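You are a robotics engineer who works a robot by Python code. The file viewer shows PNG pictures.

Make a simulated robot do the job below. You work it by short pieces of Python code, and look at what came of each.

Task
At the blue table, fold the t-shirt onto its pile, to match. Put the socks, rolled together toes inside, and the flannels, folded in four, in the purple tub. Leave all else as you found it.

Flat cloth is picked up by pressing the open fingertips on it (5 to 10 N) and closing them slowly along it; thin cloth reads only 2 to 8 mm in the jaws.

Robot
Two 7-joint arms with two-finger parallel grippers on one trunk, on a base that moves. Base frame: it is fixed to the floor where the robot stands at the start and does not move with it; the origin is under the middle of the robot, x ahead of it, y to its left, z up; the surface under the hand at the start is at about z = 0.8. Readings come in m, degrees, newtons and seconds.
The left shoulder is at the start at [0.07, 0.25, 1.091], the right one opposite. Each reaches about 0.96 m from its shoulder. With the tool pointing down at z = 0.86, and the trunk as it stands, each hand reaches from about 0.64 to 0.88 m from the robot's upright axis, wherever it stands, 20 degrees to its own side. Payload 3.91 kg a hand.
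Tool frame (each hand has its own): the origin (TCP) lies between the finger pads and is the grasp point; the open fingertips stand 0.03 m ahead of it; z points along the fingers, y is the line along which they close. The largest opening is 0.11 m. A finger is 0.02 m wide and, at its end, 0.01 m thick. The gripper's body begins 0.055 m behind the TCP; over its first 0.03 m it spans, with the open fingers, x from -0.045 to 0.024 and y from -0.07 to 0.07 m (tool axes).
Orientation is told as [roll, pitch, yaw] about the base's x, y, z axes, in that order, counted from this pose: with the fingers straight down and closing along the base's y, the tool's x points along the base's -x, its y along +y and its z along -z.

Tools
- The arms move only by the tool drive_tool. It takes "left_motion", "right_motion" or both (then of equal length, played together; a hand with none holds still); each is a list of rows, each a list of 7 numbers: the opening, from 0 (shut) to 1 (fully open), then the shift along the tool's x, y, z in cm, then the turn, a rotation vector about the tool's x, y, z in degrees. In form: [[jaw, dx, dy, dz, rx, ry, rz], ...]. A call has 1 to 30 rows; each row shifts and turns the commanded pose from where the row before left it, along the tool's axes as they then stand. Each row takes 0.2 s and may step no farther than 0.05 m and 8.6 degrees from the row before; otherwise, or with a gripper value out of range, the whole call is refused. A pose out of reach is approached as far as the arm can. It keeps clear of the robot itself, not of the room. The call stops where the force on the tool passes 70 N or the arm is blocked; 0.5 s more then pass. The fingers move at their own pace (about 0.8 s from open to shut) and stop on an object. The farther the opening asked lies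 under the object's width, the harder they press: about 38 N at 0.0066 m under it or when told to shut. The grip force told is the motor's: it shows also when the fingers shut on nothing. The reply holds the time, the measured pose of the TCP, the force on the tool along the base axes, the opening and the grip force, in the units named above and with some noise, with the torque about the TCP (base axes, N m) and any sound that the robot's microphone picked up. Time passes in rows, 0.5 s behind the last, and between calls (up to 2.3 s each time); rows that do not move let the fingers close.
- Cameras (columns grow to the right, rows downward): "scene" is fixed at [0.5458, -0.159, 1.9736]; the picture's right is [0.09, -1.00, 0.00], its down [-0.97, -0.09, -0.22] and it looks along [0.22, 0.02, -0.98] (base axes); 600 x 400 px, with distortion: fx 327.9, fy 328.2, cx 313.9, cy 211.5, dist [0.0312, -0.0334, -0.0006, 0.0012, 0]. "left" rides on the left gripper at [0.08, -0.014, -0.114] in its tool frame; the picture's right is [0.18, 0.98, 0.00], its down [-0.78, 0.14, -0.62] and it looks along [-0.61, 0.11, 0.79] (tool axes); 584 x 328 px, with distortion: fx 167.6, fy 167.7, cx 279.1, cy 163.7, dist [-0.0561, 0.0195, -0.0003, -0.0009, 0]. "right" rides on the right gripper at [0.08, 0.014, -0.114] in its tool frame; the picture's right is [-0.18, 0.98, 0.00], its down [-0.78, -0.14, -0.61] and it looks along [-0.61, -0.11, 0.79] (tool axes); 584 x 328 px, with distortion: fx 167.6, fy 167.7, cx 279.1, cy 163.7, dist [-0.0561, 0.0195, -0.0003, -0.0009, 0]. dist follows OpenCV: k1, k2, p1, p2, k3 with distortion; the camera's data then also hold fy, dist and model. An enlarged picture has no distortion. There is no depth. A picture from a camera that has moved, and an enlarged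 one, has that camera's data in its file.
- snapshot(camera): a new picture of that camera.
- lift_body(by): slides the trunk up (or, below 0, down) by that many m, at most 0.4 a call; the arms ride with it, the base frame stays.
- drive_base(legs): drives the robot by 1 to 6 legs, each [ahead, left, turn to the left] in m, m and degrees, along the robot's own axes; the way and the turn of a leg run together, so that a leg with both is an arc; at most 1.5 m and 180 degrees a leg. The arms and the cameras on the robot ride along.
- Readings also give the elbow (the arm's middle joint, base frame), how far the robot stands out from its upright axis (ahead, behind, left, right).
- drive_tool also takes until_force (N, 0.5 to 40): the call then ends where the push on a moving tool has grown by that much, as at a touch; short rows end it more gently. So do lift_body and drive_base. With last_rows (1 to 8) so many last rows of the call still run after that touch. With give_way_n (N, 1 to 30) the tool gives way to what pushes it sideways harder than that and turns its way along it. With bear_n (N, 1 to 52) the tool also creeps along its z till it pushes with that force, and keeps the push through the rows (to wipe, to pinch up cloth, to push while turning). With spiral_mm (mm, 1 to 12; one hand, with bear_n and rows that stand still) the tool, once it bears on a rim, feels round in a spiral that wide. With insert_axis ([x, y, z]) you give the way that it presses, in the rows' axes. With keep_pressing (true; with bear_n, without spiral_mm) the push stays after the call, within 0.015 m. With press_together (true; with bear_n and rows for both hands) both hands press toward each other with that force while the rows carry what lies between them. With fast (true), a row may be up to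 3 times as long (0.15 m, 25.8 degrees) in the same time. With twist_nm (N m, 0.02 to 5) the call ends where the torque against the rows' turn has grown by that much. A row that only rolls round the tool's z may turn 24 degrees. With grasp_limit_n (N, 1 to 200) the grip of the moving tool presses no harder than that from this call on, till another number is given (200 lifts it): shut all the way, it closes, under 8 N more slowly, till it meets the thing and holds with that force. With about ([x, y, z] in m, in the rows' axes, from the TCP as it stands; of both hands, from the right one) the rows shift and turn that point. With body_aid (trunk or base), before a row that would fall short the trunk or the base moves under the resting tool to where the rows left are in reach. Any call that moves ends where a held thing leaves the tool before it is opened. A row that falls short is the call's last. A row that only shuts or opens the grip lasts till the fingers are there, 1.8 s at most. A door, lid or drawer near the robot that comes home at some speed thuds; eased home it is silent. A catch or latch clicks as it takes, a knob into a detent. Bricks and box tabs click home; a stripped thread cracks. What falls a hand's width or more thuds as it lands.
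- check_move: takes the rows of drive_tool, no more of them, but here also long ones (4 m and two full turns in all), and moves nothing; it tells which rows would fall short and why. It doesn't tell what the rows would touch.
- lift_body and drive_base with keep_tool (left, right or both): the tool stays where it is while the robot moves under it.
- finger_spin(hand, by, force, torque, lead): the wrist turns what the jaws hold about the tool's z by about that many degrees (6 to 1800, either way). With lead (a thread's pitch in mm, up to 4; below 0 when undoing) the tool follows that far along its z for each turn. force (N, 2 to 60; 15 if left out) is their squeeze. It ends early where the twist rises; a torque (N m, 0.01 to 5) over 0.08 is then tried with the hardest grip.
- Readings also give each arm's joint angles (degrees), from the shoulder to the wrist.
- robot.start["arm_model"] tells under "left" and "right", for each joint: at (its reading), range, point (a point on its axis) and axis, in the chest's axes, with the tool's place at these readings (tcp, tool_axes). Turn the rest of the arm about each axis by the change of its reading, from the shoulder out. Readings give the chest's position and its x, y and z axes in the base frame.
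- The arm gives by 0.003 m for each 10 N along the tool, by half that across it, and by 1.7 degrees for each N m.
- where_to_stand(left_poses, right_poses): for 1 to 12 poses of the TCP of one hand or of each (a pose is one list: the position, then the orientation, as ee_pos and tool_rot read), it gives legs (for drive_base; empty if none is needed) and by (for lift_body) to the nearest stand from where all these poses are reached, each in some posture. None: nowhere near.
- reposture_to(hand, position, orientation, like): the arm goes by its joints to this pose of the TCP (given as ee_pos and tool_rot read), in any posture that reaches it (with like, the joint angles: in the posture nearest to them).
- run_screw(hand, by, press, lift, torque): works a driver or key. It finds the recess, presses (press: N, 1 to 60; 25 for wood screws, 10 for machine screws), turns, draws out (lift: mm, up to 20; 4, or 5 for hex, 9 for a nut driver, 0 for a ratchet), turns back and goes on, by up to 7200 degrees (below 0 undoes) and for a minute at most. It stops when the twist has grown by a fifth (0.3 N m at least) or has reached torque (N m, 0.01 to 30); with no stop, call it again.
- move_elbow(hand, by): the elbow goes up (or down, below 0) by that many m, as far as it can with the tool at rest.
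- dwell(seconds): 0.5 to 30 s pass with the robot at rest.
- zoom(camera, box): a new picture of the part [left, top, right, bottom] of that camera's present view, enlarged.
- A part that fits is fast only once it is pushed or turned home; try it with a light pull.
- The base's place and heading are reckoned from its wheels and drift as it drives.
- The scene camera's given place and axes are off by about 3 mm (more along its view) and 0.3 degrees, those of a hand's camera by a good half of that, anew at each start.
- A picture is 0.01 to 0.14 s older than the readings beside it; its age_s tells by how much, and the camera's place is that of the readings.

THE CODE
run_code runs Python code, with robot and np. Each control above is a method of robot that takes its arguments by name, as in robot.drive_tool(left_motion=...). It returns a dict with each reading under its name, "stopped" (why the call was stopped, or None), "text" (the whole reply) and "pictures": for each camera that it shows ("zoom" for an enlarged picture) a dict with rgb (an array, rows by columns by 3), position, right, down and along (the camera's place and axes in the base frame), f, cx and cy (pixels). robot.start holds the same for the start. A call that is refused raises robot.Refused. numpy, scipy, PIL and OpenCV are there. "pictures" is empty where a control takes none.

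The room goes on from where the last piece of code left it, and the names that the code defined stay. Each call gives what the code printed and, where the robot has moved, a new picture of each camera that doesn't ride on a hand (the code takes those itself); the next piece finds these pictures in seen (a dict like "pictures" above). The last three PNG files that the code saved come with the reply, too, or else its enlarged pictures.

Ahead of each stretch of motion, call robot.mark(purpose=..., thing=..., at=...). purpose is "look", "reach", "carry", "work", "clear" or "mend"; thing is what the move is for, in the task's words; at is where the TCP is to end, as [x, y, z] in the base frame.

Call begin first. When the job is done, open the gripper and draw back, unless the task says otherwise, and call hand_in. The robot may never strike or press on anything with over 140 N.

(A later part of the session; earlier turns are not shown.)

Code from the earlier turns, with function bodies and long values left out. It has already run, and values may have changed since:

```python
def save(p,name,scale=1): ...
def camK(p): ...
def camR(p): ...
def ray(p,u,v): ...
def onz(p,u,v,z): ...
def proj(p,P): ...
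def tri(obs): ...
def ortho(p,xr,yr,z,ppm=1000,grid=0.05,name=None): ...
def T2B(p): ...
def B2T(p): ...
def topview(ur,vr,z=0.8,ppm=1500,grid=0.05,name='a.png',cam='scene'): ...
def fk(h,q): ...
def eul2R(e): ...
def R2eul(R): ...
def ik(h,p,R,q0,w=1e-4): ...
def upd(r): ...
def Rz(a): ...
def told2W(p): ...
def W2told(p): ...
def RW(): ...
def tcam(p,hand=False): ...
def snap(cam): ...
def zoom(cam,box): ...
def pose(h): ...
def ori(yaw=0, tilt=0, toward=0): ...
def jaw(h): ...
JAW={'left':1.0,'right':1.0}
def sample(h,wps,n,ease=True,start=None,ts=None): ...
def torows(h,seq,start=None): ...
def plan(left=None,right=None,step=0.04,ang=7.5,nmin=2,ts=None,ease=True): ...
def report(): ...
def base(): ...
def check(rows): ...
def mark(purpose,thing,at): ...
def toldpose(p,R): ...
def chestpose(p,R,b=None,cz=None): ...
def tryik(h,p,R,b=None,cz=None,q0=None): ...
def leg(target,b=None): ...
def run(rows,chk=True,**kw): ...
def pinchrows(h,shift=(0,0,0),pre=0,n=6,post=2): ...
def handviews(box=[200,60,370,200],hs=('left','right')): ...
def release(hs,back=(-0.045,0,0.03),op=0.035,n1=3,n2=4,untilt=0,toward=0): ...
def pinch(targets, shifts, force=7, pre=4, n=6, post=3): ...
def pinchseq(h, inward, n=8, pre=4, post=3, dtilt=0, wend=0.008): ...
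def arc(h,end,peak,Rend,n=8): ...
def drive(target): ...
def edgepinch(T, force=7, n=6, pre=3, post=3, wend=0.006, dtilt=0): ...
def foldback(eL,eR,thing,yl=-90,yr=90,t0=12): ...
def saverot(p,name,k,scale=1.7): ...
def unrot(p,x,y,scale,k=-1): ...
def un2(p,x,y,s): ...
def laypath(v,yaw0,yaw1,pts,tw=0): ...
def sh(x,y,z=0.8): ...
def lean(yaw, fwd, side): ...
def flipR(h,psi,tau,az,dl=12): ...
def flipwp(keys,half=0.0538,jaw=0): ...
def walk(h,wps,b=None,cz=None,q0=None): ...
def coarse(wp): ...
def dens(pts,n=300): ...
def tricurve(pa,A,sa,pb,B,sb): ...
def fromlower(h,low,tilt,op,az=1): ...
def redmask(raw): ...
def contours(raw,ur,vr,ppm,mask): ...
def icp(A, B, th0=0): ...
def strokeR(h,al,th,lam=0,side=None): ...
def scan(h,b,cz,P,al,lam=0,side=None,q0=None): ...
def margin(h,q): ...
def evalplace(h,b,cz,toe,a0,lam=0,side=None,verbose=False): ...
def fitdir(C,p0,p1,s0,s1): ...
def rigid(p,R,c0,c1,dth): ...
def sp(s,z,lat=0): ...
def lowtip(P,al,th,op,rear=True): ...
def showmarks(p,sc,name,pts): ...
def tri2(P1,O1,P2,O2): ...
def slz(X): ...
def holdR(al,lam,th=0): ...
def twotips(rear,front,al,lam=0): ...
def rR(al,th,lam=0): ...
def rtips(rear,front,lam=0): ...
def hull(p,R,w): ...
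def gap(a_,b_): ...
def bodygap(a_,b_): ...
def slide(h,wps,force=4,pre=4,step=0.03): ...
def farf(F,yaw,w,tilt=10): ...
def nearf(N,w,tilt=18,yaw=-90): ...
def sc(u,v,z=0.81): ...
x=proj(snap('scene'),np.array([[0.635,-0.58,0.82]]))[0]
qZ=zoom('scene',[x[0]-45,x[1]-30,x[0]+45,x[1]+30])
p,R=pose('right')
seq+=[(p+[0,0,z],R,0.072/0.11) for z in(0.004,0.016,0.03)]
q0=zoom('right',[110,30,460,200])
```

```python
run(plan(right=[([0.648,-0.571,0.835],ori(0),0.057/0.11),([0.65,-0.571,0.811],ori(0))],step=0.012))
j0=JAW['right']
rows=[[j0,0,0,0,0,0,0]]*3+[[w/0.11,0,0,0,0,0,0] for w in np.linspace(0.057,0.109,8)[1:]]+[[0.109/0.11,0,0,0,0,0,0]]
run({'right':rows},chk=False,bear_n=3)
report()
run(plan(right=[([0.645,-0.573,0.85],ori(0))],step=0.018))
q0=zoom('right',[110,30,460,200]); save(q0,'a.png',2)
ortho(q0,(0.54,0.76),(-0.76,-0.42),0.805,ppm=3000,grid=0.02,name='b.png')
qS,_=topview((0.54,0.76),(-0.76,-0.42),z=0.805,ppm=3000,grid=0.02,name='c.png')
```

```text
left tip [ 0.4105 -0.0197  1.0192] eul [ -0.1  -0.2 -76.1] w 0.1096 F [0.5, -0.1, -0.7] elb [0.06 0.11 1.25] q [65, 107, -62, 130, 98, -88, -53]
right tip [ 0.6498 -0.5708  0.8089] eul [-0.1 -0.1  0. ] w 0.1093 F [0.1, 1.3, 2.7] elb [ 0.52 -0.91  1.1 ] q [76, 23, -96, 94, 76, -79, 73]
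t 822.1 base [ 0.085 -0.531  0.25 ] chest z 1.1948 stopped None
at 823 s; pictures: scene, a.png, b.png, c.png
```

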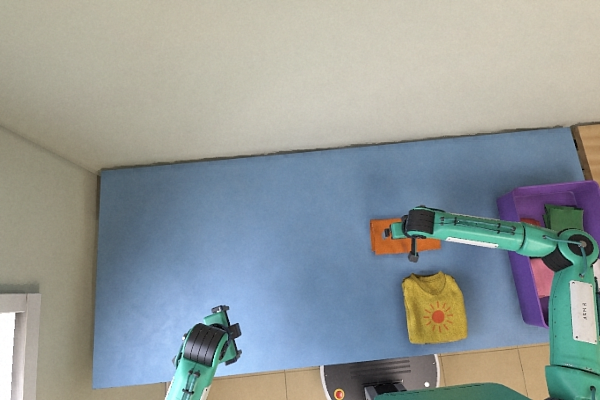

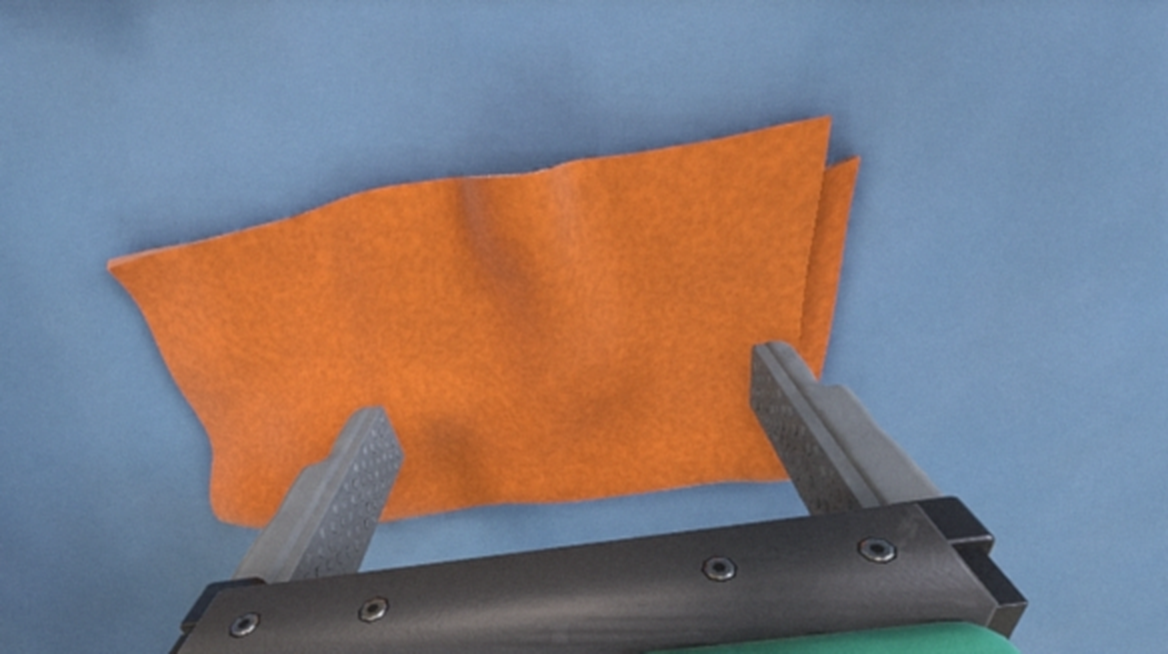

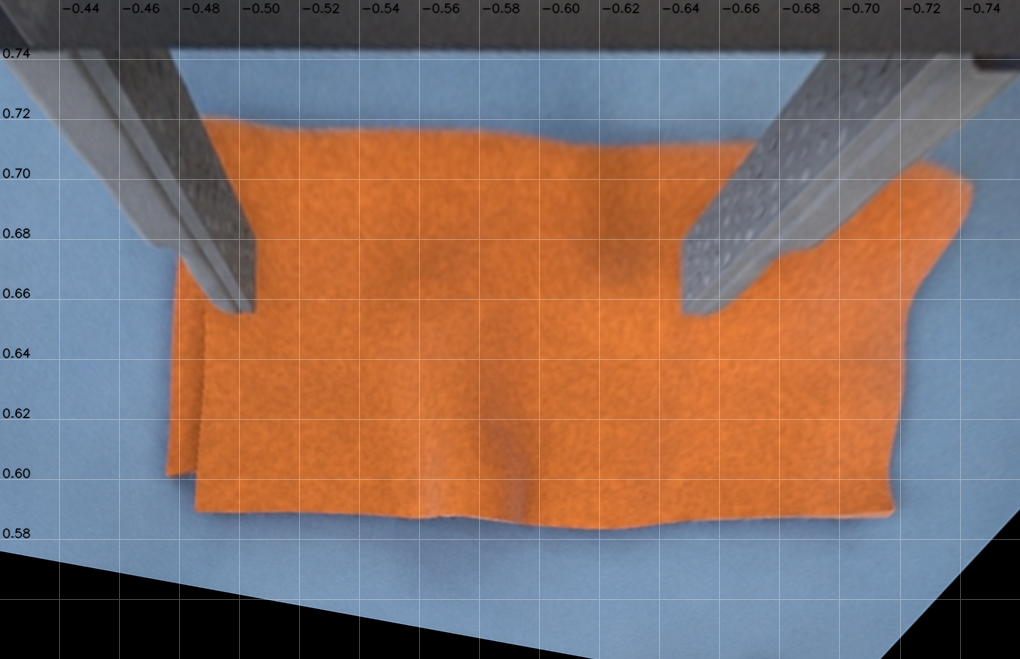

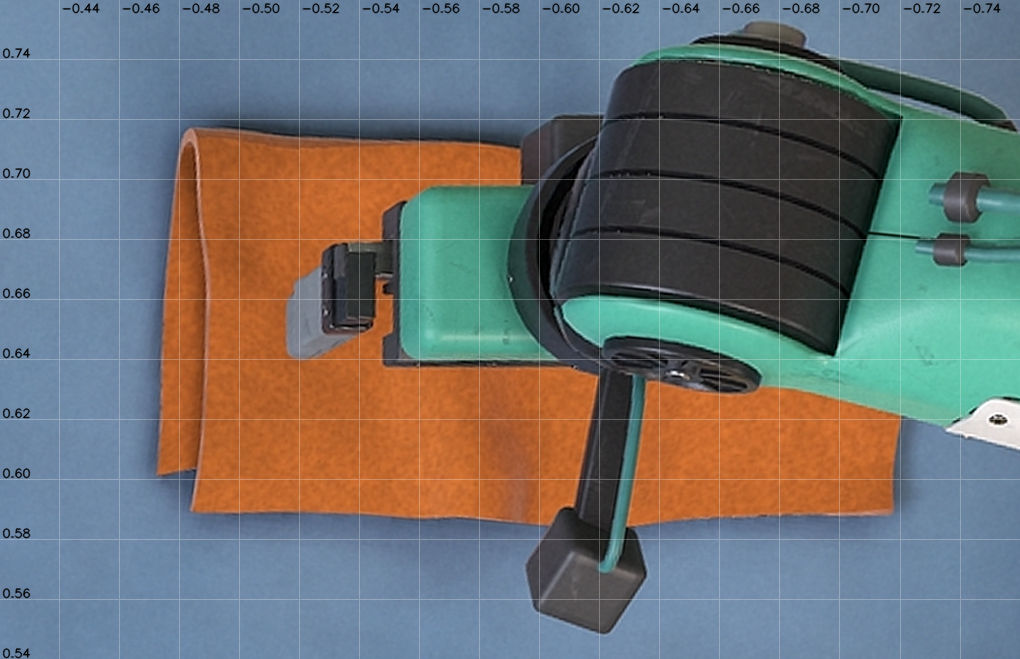

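```python
mark('mend','orange flannel',(0.639,-0.5995,0.806))
run(plan(right=[([0.64,-0.597,0.832],ori(-1.5),0.075/0.11)],step=0.015))
qq=zoom('right',[110,70,240,190]); save(qq,'a.png',1.5)
pinch({'right':[0.639,-0.5995,0.811]},{'right':(0,0,0)},force=7,pre=3,n=9,post=2)
report()
q=zoom('right',[130,30,440,200]); ortho(q,(0.54,0.76),(-0.76,-0.44),0.805,ppm=3000,grid=0.02,name='b.png');
```

```text
left tip [ 0.4103 -0.0199  1.0193] eul [ -0.   -0.2 -76.1] w 0.1096 F [0.8, 0.4, -0.5] elb [0.06 0.11 1.25] q [65, 107, -62, 129, 98, -89, -53]
right tip [ 0.64   -0.599   0.8074] eul [ 0.4 -0.2 -1.8] w 0.0122 F [-0.8, -0.5, 8.0] elb [ 0.51 -0.94  1.1 ] q [76, 27, -96, 98, 75, -79, 74]
t 829.2 base [ 0.085 -0.531  0.25 ] chest z 1.1941 stopped None
at 829 s; pictures: scene, a.png, b.png
```

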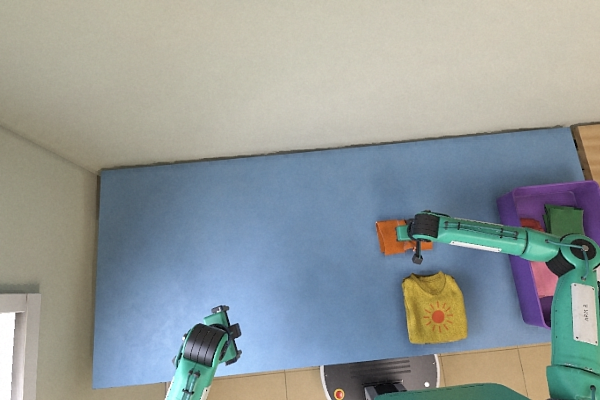

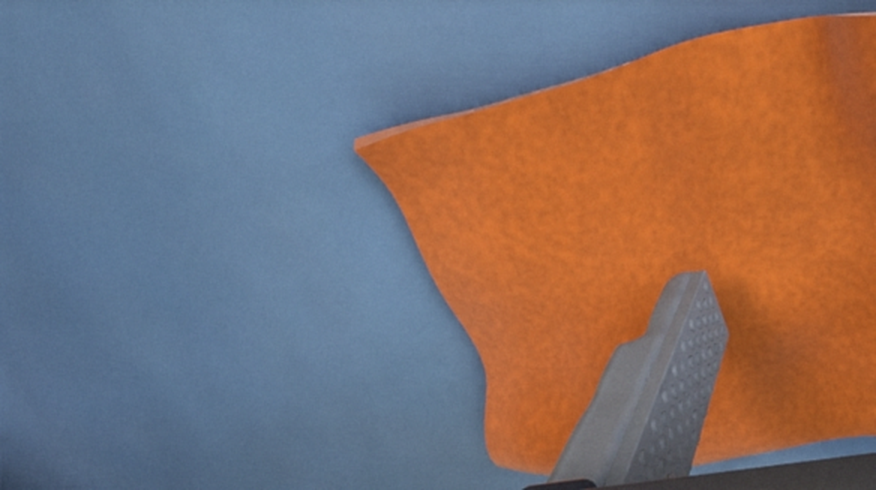

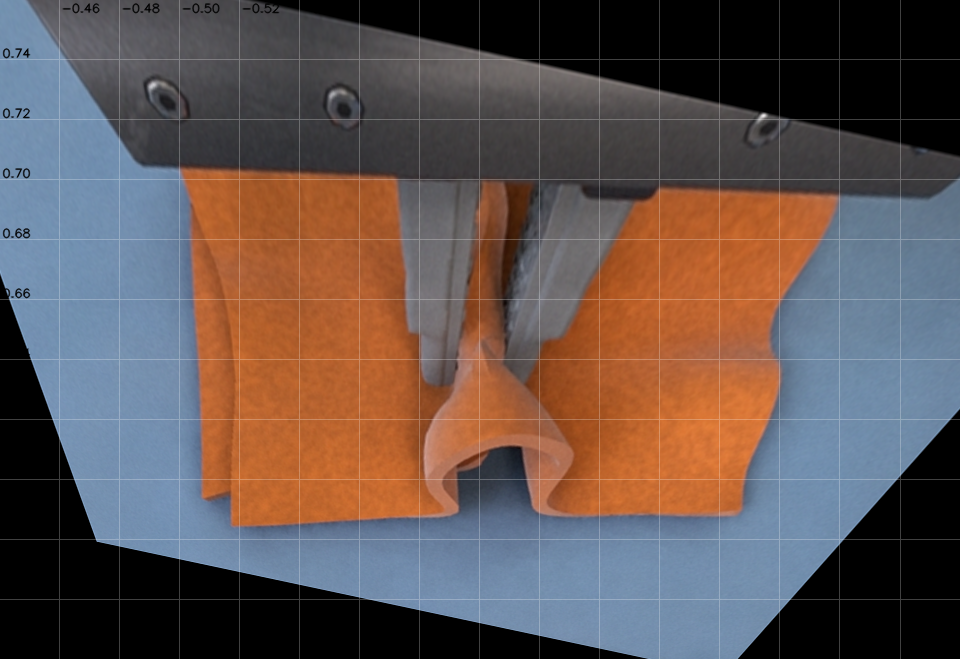

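```python
run(plan(right=[([0.641,-0.601,0.87],ori(-1.5)),([0.645,-0.62,0.945],ori(-8))],step=0.025))
report()
q0=zoom('right',[200,50,360,200]); save(q0,'a.png',2)
x=proj(snap('scene'),np.array([[0.645,-0.62,0.9]]))[0]
qZ=zoom('scene',[x[0]-40,x[1]-28,x[0]+40,x[1]+28]); save(qZ,'c.png',2)
```

```text
left tip [ 0.4106 -0.0197  1.0192] eul [ -0.1  -0.2 -76.1] w 0.1096 F [0.3, 0.3, -0.6] elb [0.06 0.11 1.25] q [65, 107, -62, 129, 98, -88, -53]
right tip [ 0.6449 -0.62    0.9426] eul [-0.4  0.  -7.9] w 0.0119 F [-0.2, 0.5, -0.8] elb [ 0.51 -0.97  1.17] q [86, 31, -89, 103, 86, -90, 80]
t 831.4 base [ 0.085 -0.531  0.25 ] chest z 1.1941 stopped None
at 834 s; pictures: scene, a.png, c.png
```

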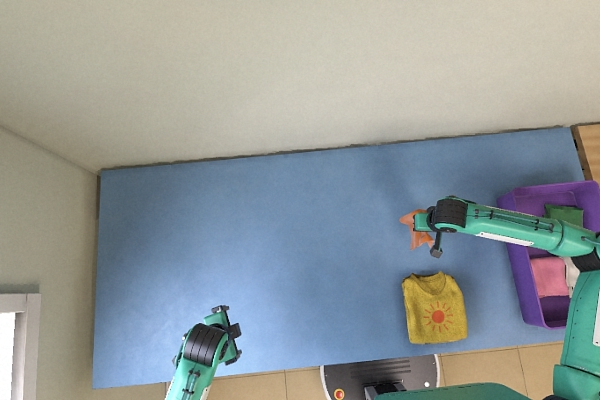

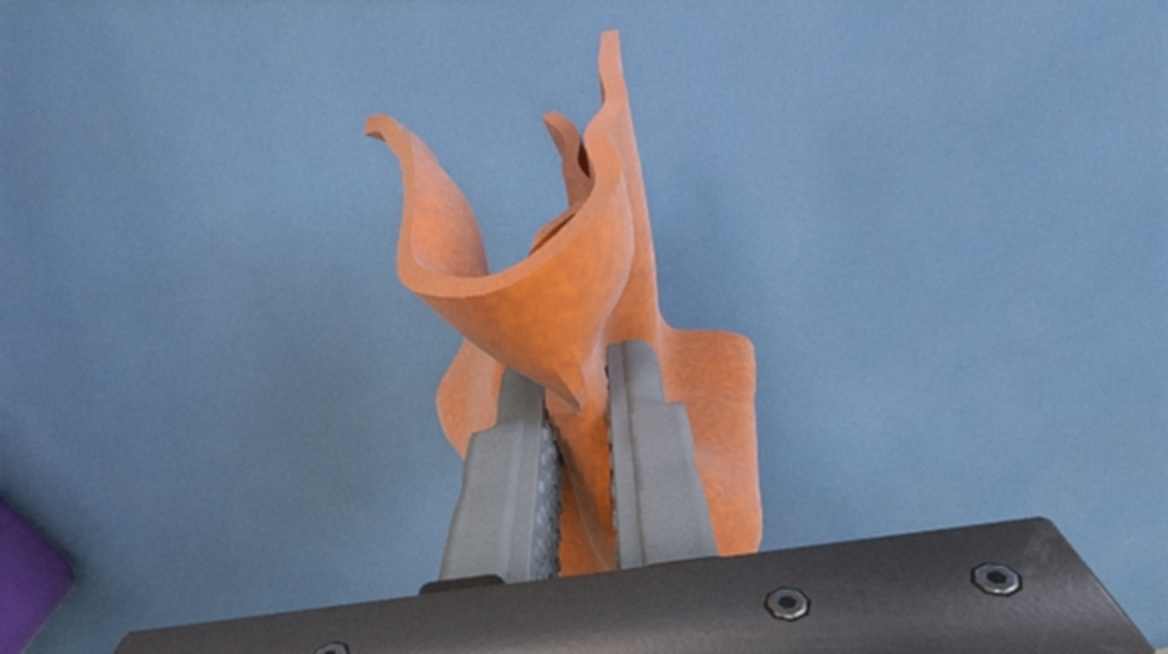

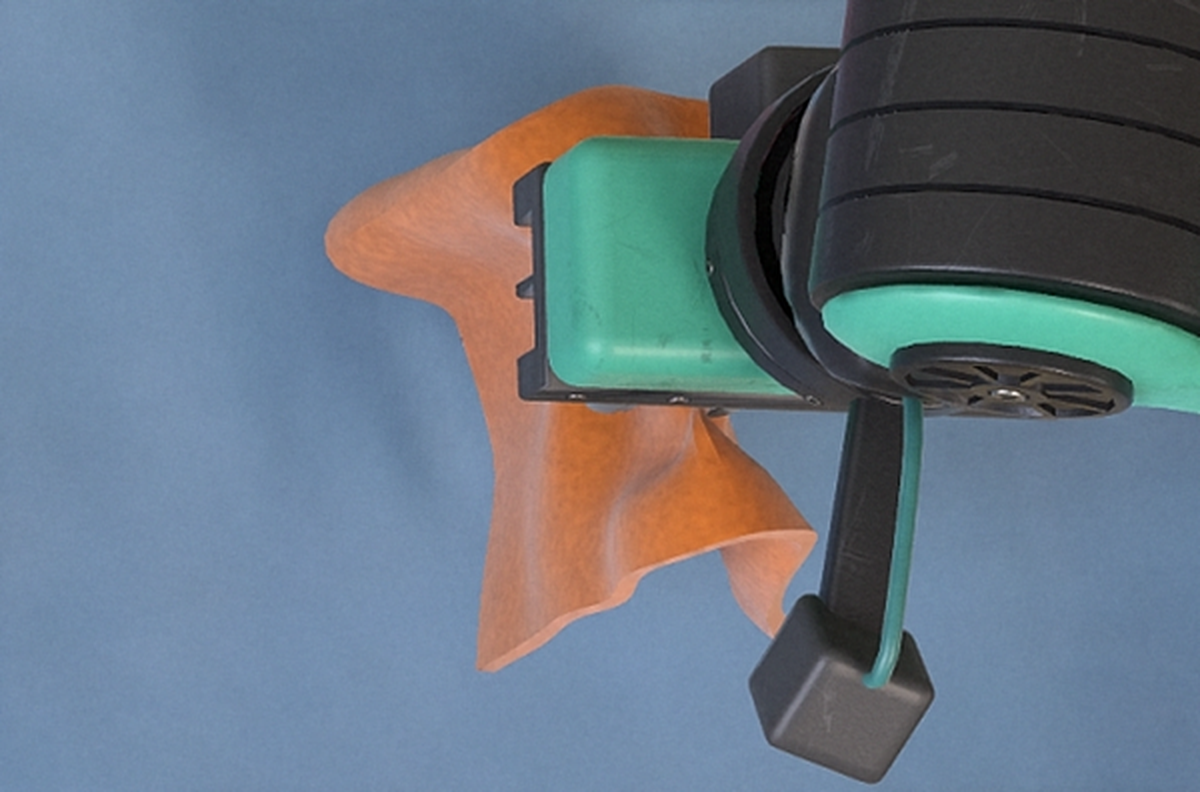

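```python
mark('mend','orange flannel',(0.64,-0.585,0.812))
run(plan(right=[([0.642,-0.585,0.908],ori(-2,10,90)),([0.64,-0.598,0.876],ori(-1.5,8,90)),([0.64,-0.588,0.842],ori(-1.5,2,90)),([0.64,-0.583,0.814],ori(-1.5))],step=0.016,ang=7))
report()
q0=zoom('right',[130,30,440,200]); save(q0,'a.png',1.5)
```

```text
left tip [ 0.4098 -0.0198  1.0196] eul [ -0.   -0.2 -76.1] w 0.1096 F [0.3, 0.0, -0.2] elb [0.06 0.11 1.25] q [65, 107, -62, 129, 98, -89, -53]
right tip [ 0.6396 -0.5827  0.8169] eul [ 0.7 -0.1 -1.5] w 0.0116 F [-1.0, 0.1, 7.6] elb [ 0.52 -0.93  1.1 ] q [76, 26, -95, 97, 76, -80, 75]
t 837.1 base [ 0.085 -0.531  0.25 ] chest z 1.1942 stopped None
at 837 s; pictures: scene, a.png
```

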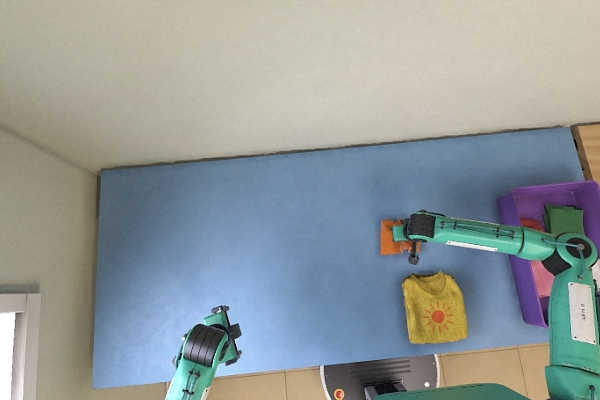

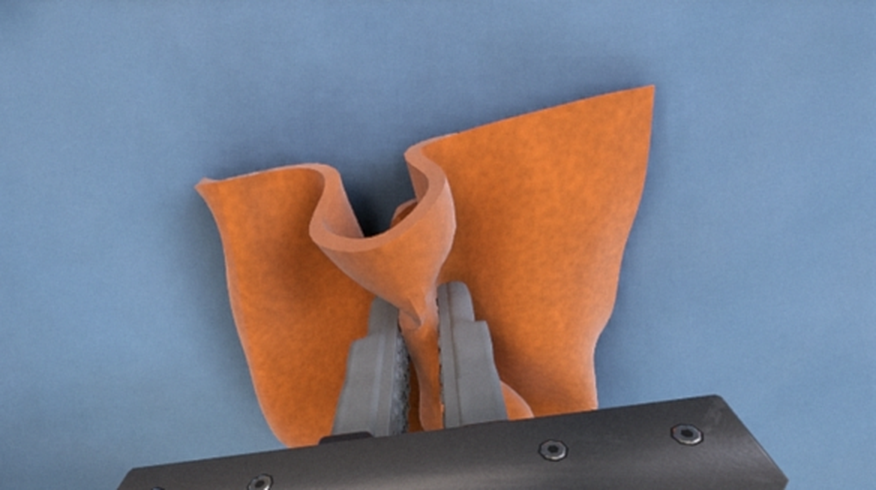

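```python
p,R=pose('right')
seq=[(p+[0,0,-0.0012-0.0008*i],R,w/0.11) for i,w in enumerate(np.linspace(0.02,0.095,7))]
seq+=[(p+[0,0,z],R,0.095/0.11) for z in(0.003,0.016,0.033)]
run({'right':torows('right',seq)},chk=False)
report()
q0=zoom('right',[110,30,460,200]); save(q0,'a.png',2)
ortho(q0,(0.54,0.76),(-0.76,-0.42),0.805,ppm=3000,grid=0.02,name='b.png')
qS,_=topview((0.54,0.76),(-0.76,-0.42),z=0.805,ppm=3000,grid=0.02,name='c.png')
```

```text
left tip [ 0.4102 -0.0196  1.0196] eul [ -0.1  -0.2 -76.1] w 0.1096 F [0.5, -0.1, -0.1] elb [0.06 0.11 1.25] q [65, 108, -62, 130, 98, -89, -53]
right tip [ 0.6404 -0.5824  0.8465] eul [ 0.2  0.2 -1.6] w 0.0954 F [0.0, 0.9, -0.2] elb [ 0.52 -0.93  1.12] q [78, 26, -93, 98, 78, -83, 76]
t 839.7 base [ 0.085 -0.531  0.25 ] chest z 1.1936 stopped None
at 840 s; pictures: scene, a.png, b.png, c.png
```

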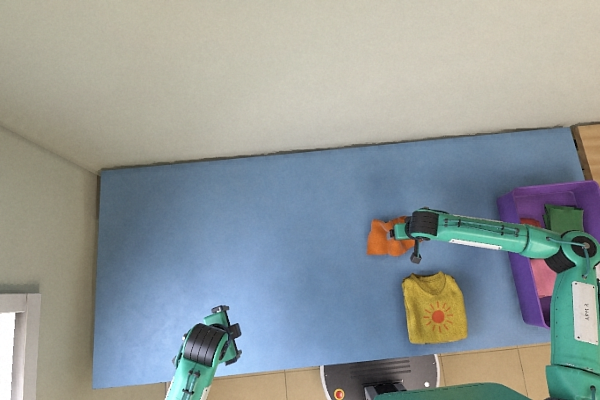

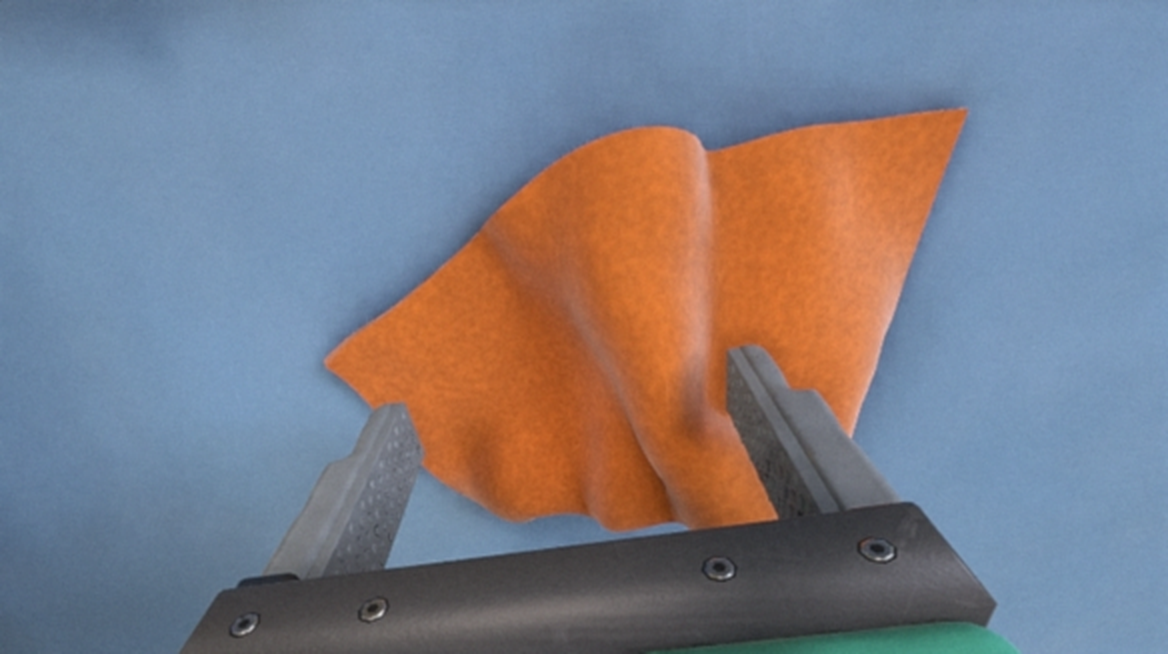

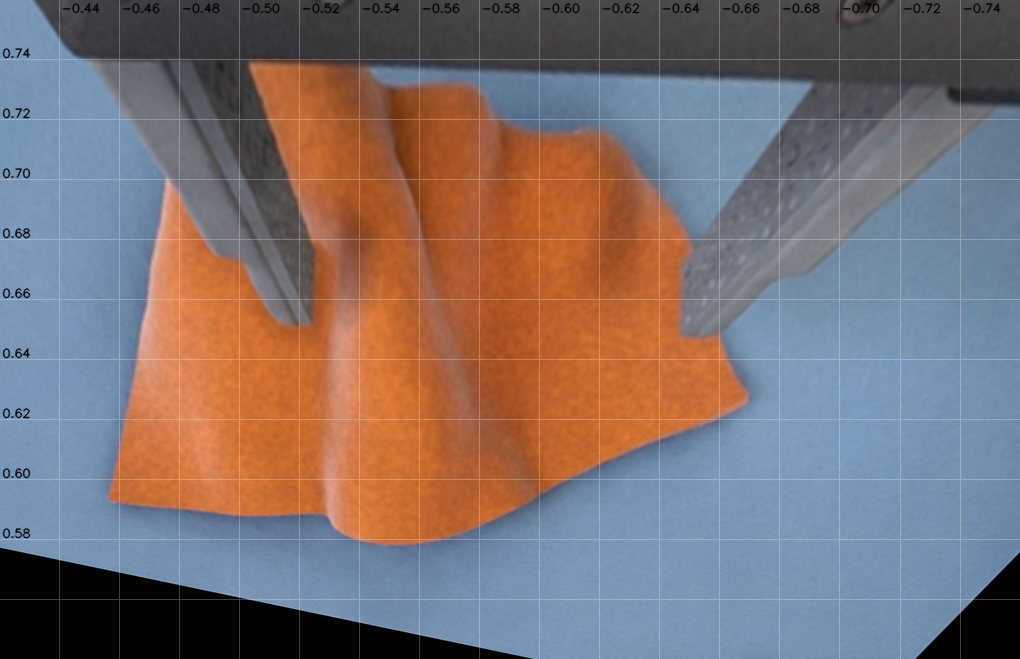

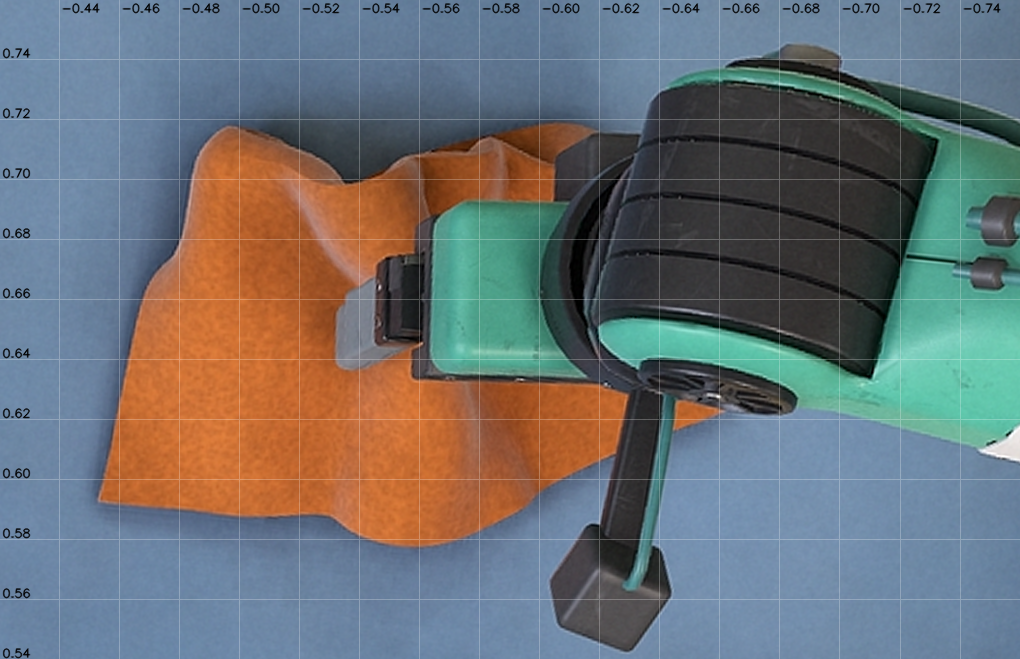

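```python
j=0.032/0.11
wl=[([0.48,-0.20,0.98],ori(-84),j),([0.585,-0.41,0.89],ori(-95)),([0.6095,-0.472,0.828],ori(-98))]
wr=[([0.64,-0.605,0.885],ori(30),0.06/0.11),([0.638,-0.645,0.875],ori(90),j),([0.637,-0.645,0.828],ori(114))]
walk('left',wl); walk('right',wr)
ts=[0.3,0.76,1]
sl=sample('left',wl,18,ts=ts); sr=sample('right',wr,18,ts=ts)
print([round(gap((a[0],a[1],a[2]*0.11),(b[0],b[1],b[2]*0.11)),3) for a,b in list(zip(sl,sr))[8::2]])
mark('mend','orange flannel',(0.637,-0.645,0.805))
run(plan(left=wl,right=wr,step=0.045,ang=8.3,ts=ts))
report()
qS,_=topview((0.54,0.76),(-0.76,-0.42),z=0.805,ppm=3000,grid=0.02,name='c.png')
for h,nm,vr in(('left','a.png',(-0.53,-0.42)),('right','b.png',(-0.70,-0.59))):
    q=zoom(h,[200,60,370,200]); ortho(q,(0.57,0.69),vr,0.802,ppm=5000,grid=0.01,name=nm)
```

```text
left [ 0.48 -0.2   0.98] err 0.0 q [68, 75, -65, 135, 89, -97, -26] el [0.27 0.1  1.16] wr [ 0.48 -0.2   1.2 ] camz 1.124
left [ 0.585 -0.41   0.89 ] err 0.0 q [68, 36, -77, 113, 74, -97, -21] el [ 0.46 -0.06  1.07] wr [ 0.58 -0.41  1.11] camz 1.034
left [ 0.61  -0.472  0.828] err 0.0 q [65, 26, -82, 102, 68, -92, -24] el [ 0.49 -0.12  1.04] wr [ 0.61 -0.47  1.05] camz 0.972
right [ 0.64  -0.605  0.885] err 0.0 q [82, 28, -93, 101, 82, -85, 43] el [ 0.51 -0.95  1.14] wr [ 0.64 -0.61  1.11] camz 1.029
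right [ 0.638 -0.645  0.875] err 0.0 q [83, 34, -96, 103, 82, -82, -19] el [ 0.49 -0.98  1.15] wr [ 0.63 -0.65  1.1 ] camz 1.019
right [ 0.637 -0.645  0.828] err 0.0 q [80, 33, -100, 101, 79, -77, -43] el [ 0.5  -0.98  1.13] wr [ 0.63 -0.65  1.05] camz 0.972
[np.float64(0.223), np.float64(0.172), np.float64(0.138), np.float64(0.101), np.float64(0.073)]
left tip [ 0.6113 -0.4709  0.8269] eul [  0.1   0.3 -97.8] w 0.0316 F [0.7, 0.0, -0.5] elb [ 0.48 -0.12  1.02] q [62, 25, -77, 102, 65, -95, -25]
right tip [ 0.6369 -0.6454  0.8279] eul [ -0.2   0.  114. ] w 0.0322 F [-0.5, 0.7, 0.2] elb [ 0.5  -0.98  1.14] q [81, 33, -100, 102, 79, -77, -42]
t 845.1 base [ 0.085 -0.531  0.25 ] chest z 1.194 stopped None
at 845 s; pictures: scene, c.png, a.png, b.png
```

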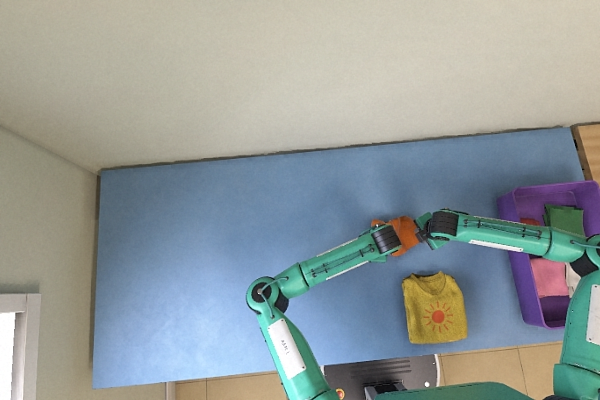

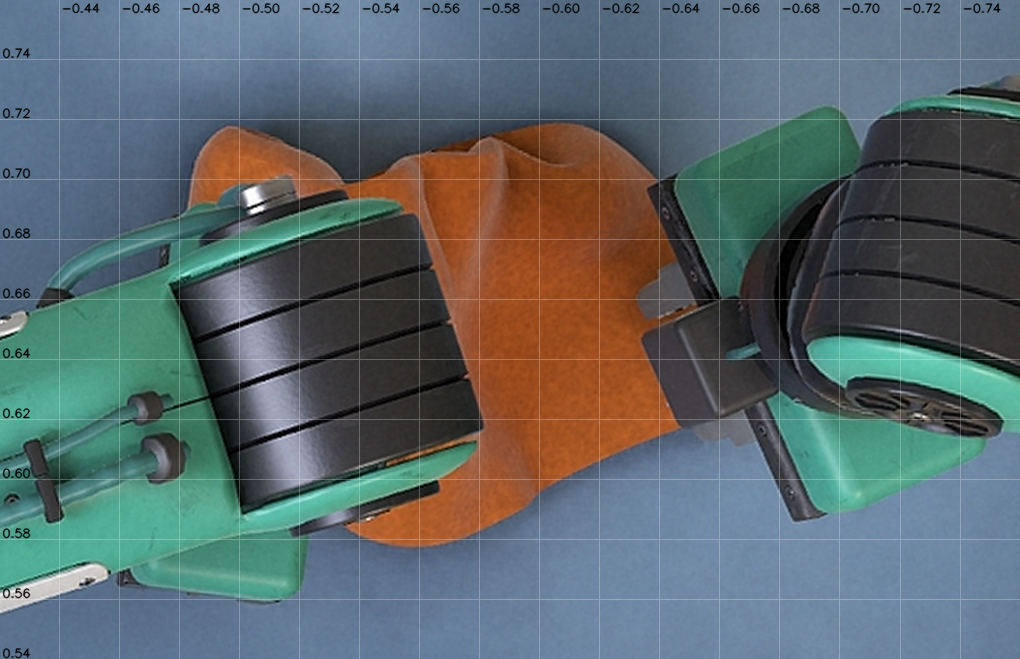

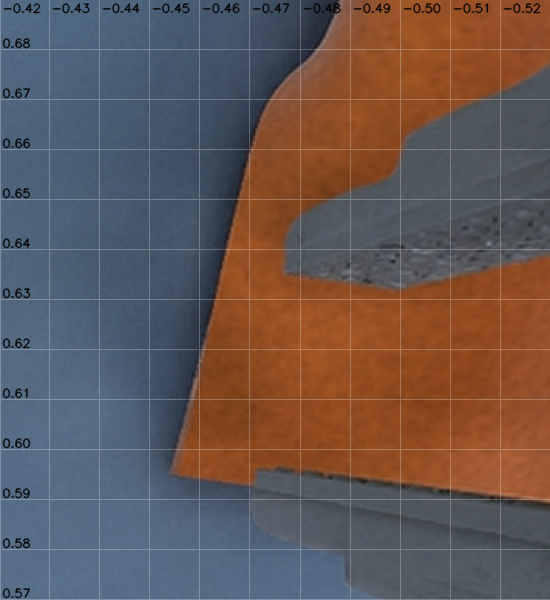

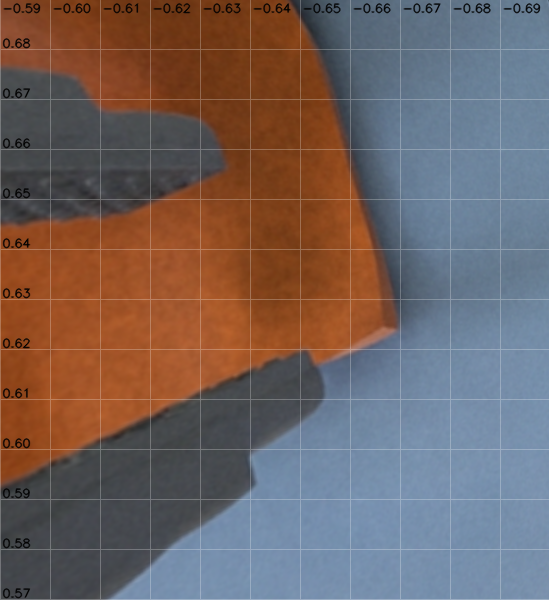

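```python
edgepinch({'left':([0.6134,-0.475,0.808],-8),'right':([0.6363,-0.644,0.808],24)},force=7)
report()
handviews()
```

```text
left tip [ 0.6258 -0.477   0.8039] eul [  0.1  -0.1 -97.9] w 0.0 F [-0.3, 1.1, 6.2] elb [ 0.48 -0.13  1.01] q [61, 24, -78, 98, 63, -93, -28]
right tip [ 0.648  -0.6383  0.8033] eul [-4.00e-01  1.00e-01  1.14e+02] w 0.0081 F [-0.4, -0.5, 8.0] elb [ 0.5  -0.97  1.12] q [79, 31, -100, 98, 77, -75, -44]
t 853.4 base [ 0.085 -0.531  0.25 ] chest z 1.1942 stopped None
at 853 s; pictures: scene, a.png, b.png
```

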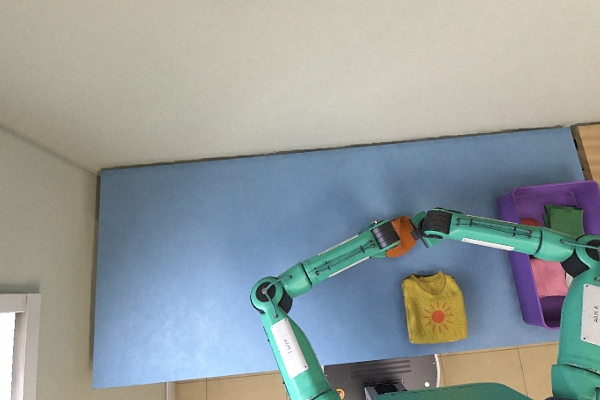

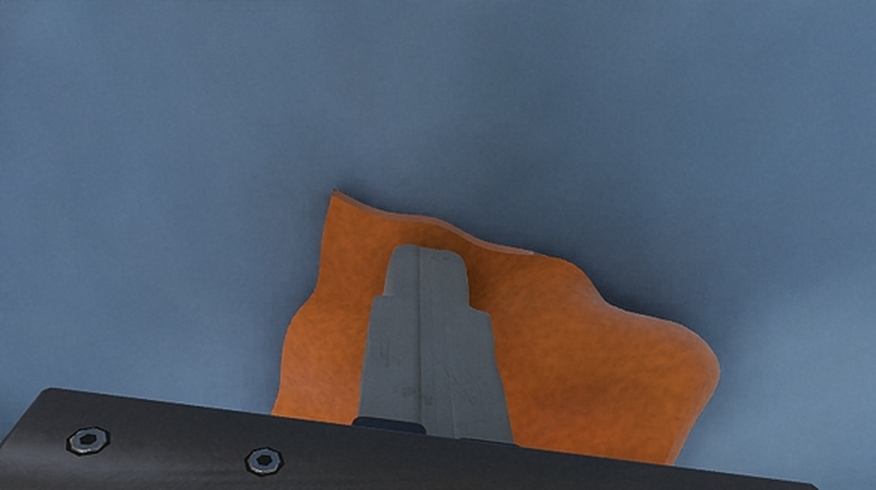

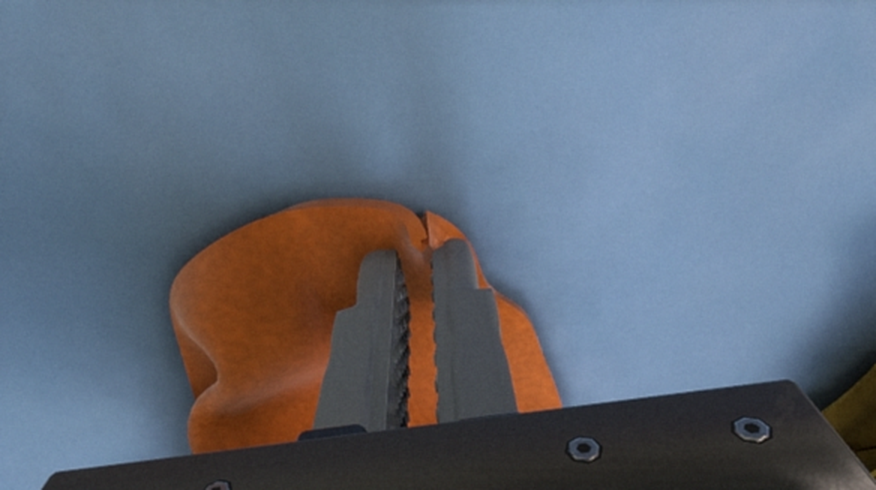

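```python
q=zoom('left',[200,60,370,200]); ortho(q,(0.57,0.69),(-0.53,-0.42),0.802,ppm=5000,grid=0.01,name='a.png')
q=zoom('right',[240,100,330,190]); save(q,'b.png',1.5)
```

```text
at 853 s; pictures: a.png, b.png
```

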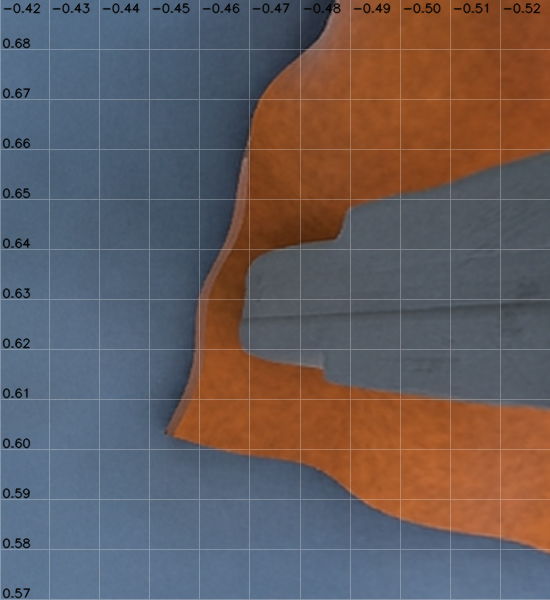

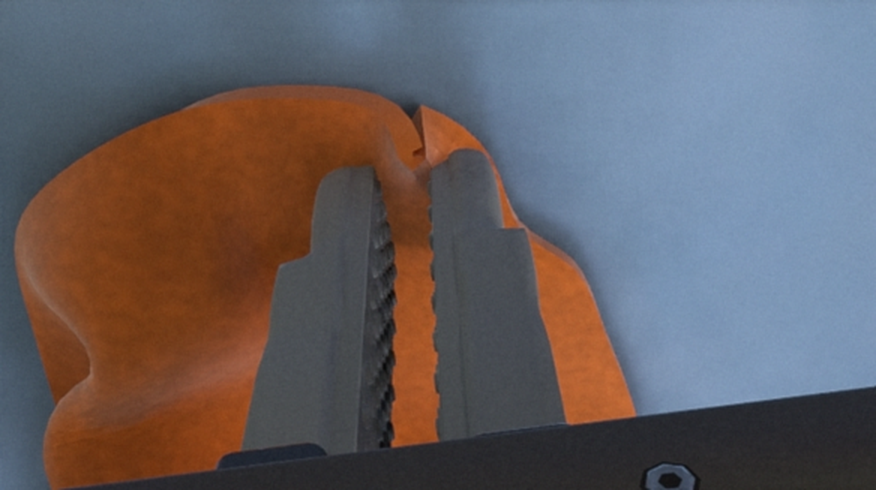

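```python
j=0.034/0.11
run(plan(left=[([0.625,-0.476,0.815],ori(-98,1,-8),0.004/0.11),([0.619,-0.473,0.82],ori(-98,5,-8),j),([0.618,-0.4725,0.816],ori(-98,5,-8),j)],step=0.008,nmin=5))
q=zoom('left',[200,60,370,200]); ortho(q,(0.57,0.69),(-0.53,-0.42),0.803,ppm=5000,grid=0.01,name='a.png')
report()
```

```text
left tip [ 0.6179 -0.4722  0.8128] eul [  4.9   0.2 -98.2] w 0.0325 F [0.5, 0.1, -0.1] elb [ 0.47 -0.12  1.02] q [61, 26, -78, 104, 59, -92, -25]
right tip [ 0.6481 -0.6383  0.8033] eul [-3.00e-01  1.00e-01  1.14e+02] w 0.0081 F [-1.2, -0.8, 8.1] elb [ 0.5  -0.97  1.12] q [79, 31, -100, 98, 77, -75, -44]
t 854.7 base [ 0.085 -0.531  0.25 ] chest z 1.1942 stopped None
at 855 s; pictures: scene, a.png
```

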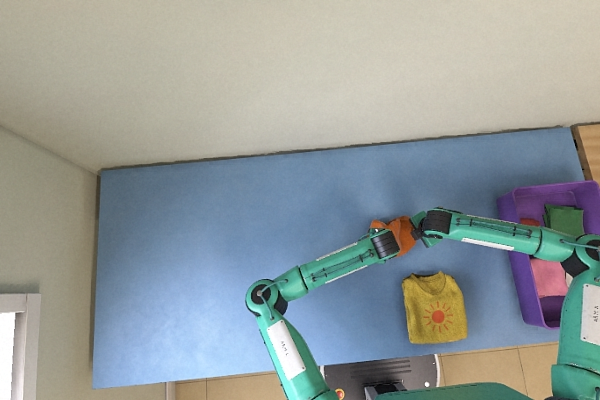

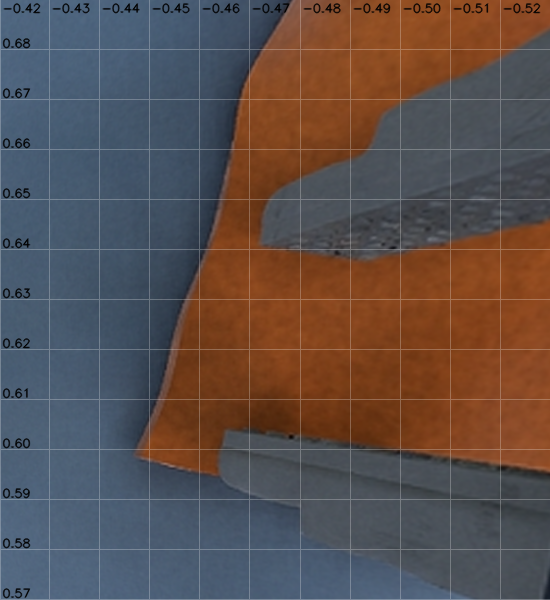

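```python
edgepinch({'left':([0.617,-0.4675,0.807],-8)},force=7,n=7)
report()
handviews()
```

```text
left tip [ 0.6312 -0.4697  0.8031] eul [  4.8   0.1 -98.1] w 0.0041 F [0.3, 1.0, 7.7] elb [ 0.47 -0.12  1.01] q [60, 25, -78, 100, 59, -91, -27]
right tip [ 0.648  -0.6383  0.8033] eul [-4.00e-01  1.00e-01  1.14e+02] w 0.0081 F [-0.7, -1.0, 8.2] elb [ 0.5  -0.97  1.12] q [79, 31, -100, 98, 77, -75, -44]
t 863.0 base [ 0.085 -0.531  0.25 ] chest z 1.1942 stopped None
at 863 s; pictures: scene, a.png, b.png
```

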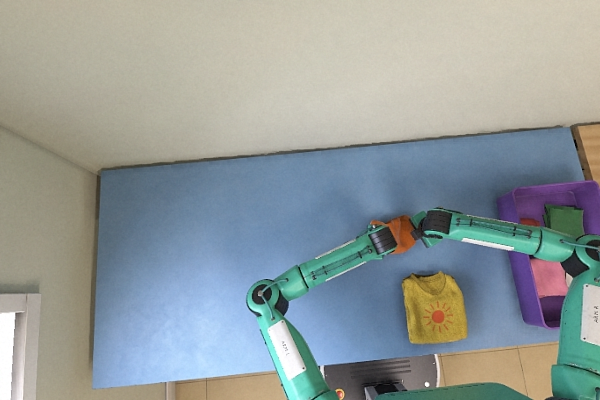

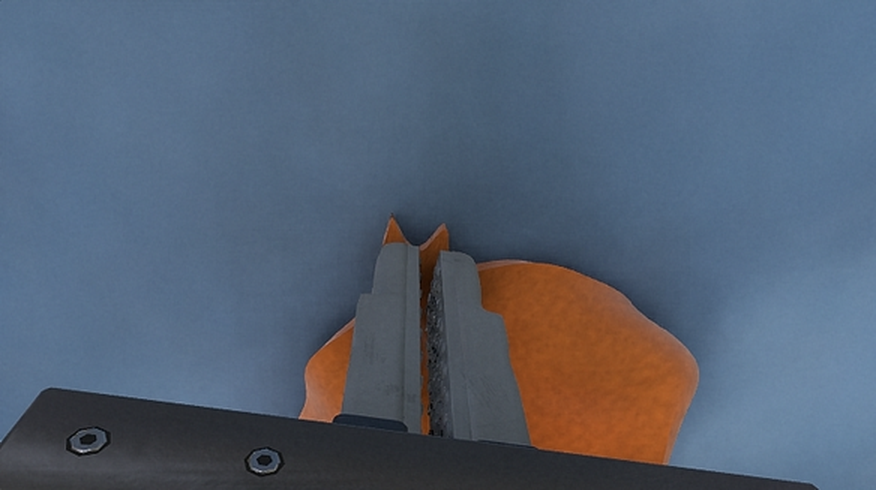

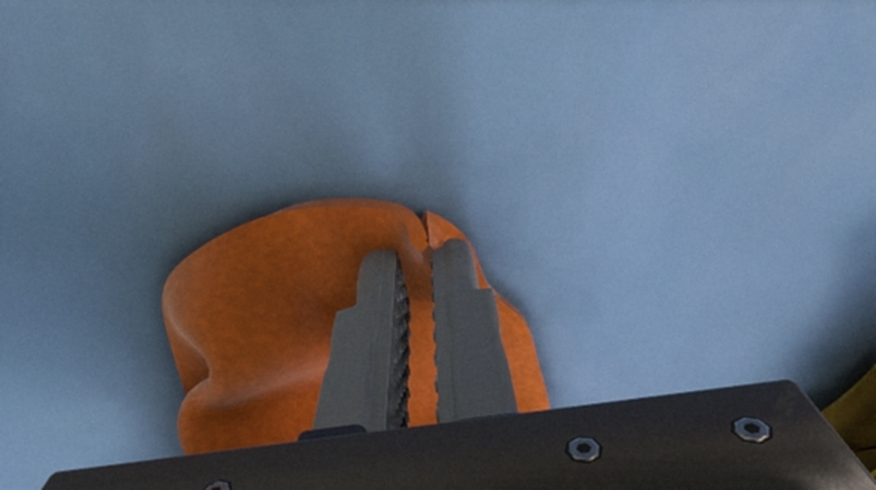

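```python
wl=[([0.635,-0.45,0.88],ori(-94,2,0)),([0.62,-0.36,1.01],ori(-90)),([0.53,-0.228,1.055],ori(-90))]
wr=[([0.645,-0.64,0.88],ori(102)),([0.62,-0.562,1.01],ori(90)),([0.53,-0.433,1.055],ori(90))]
walk('left',wl); walk('right',wr)
mark('mend','orange flannel',(0.53,-0.433,1.055))
run(plan(left=wl,right=wr,step=0.035,ts=[0.2,0.6,1]))
report()
save(snap('left'),'a.png',1.5); save(snap('right'),'b.png',1.5)
```

```text
left [ 0.635 -0.45   0.88 ] err 0.0 q [65, 27, -73, 103, 68, -98, -24] el [ 0.48 -0.11  1.05] wr [ 0.62 -0.45  1.1 ] camz 1.024
left [ 0.62 -0.36  1.01] err 0.0 q [73, 38, -64, 110, 83, -109, -23] el [ 0.46 -0.04  1.11] wr [ 0.62 -0.36  1.23] camz 1.154
left [ 0.53  -0.228  1.055] err 0.0 q [73, 63, -56, 126, 95, -110, -28] el [0.34 0.07 1.15] wr [ 0.53 -0.23  1.28] camz 1.199
right [ 0.645 -0.64   0.88 ] err 0.0 q [84, 33, -96, 102, 83, -82, -32] el [ 0.5  -0.98  1.16] wr [ 0.64 -0.64  1.1 ] camz 1.024
right [ 0.62  -0.562  1.01 ] err 0.0 q [94, 24, -90, 103, 94, -91, -11] el [ 0.53 -0.92  1.22] wr [ 0.62 -0.56  1.23] camz 1.154
right [ 0.53  -0.433  1.055] err 0.0 q [99, 6, -87, 102, 100, -92, 6] el [ 0.55 -0.8   1.26] wr [ 0.53 -0.43  1.28] camz 1.199
left tip [ 0.5288 -0.2282  1.0527] eul [  0.1   0.1 -90. ] w 0.0038 F [1.0, -0.1, -0.8] elb [0.34 0.07 1.18] q [83, 64, -68, 126, 97, -105, -28]
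right tip [ 0.5302 -0.4325  1.0519] eul [ 0.2  0.1 90.3] w 0.0026 F [0.1, 1.1, -0.1] elb [ 0.55 -0.8   1.25] q [98, 7, -86, 103, 99, -93, 7]
t 867.3 base [ 0.085 -0.531  0.25 ] chest z 1.1936 stopped None
at 869 s; pictures: scene, a.png, b.png
```

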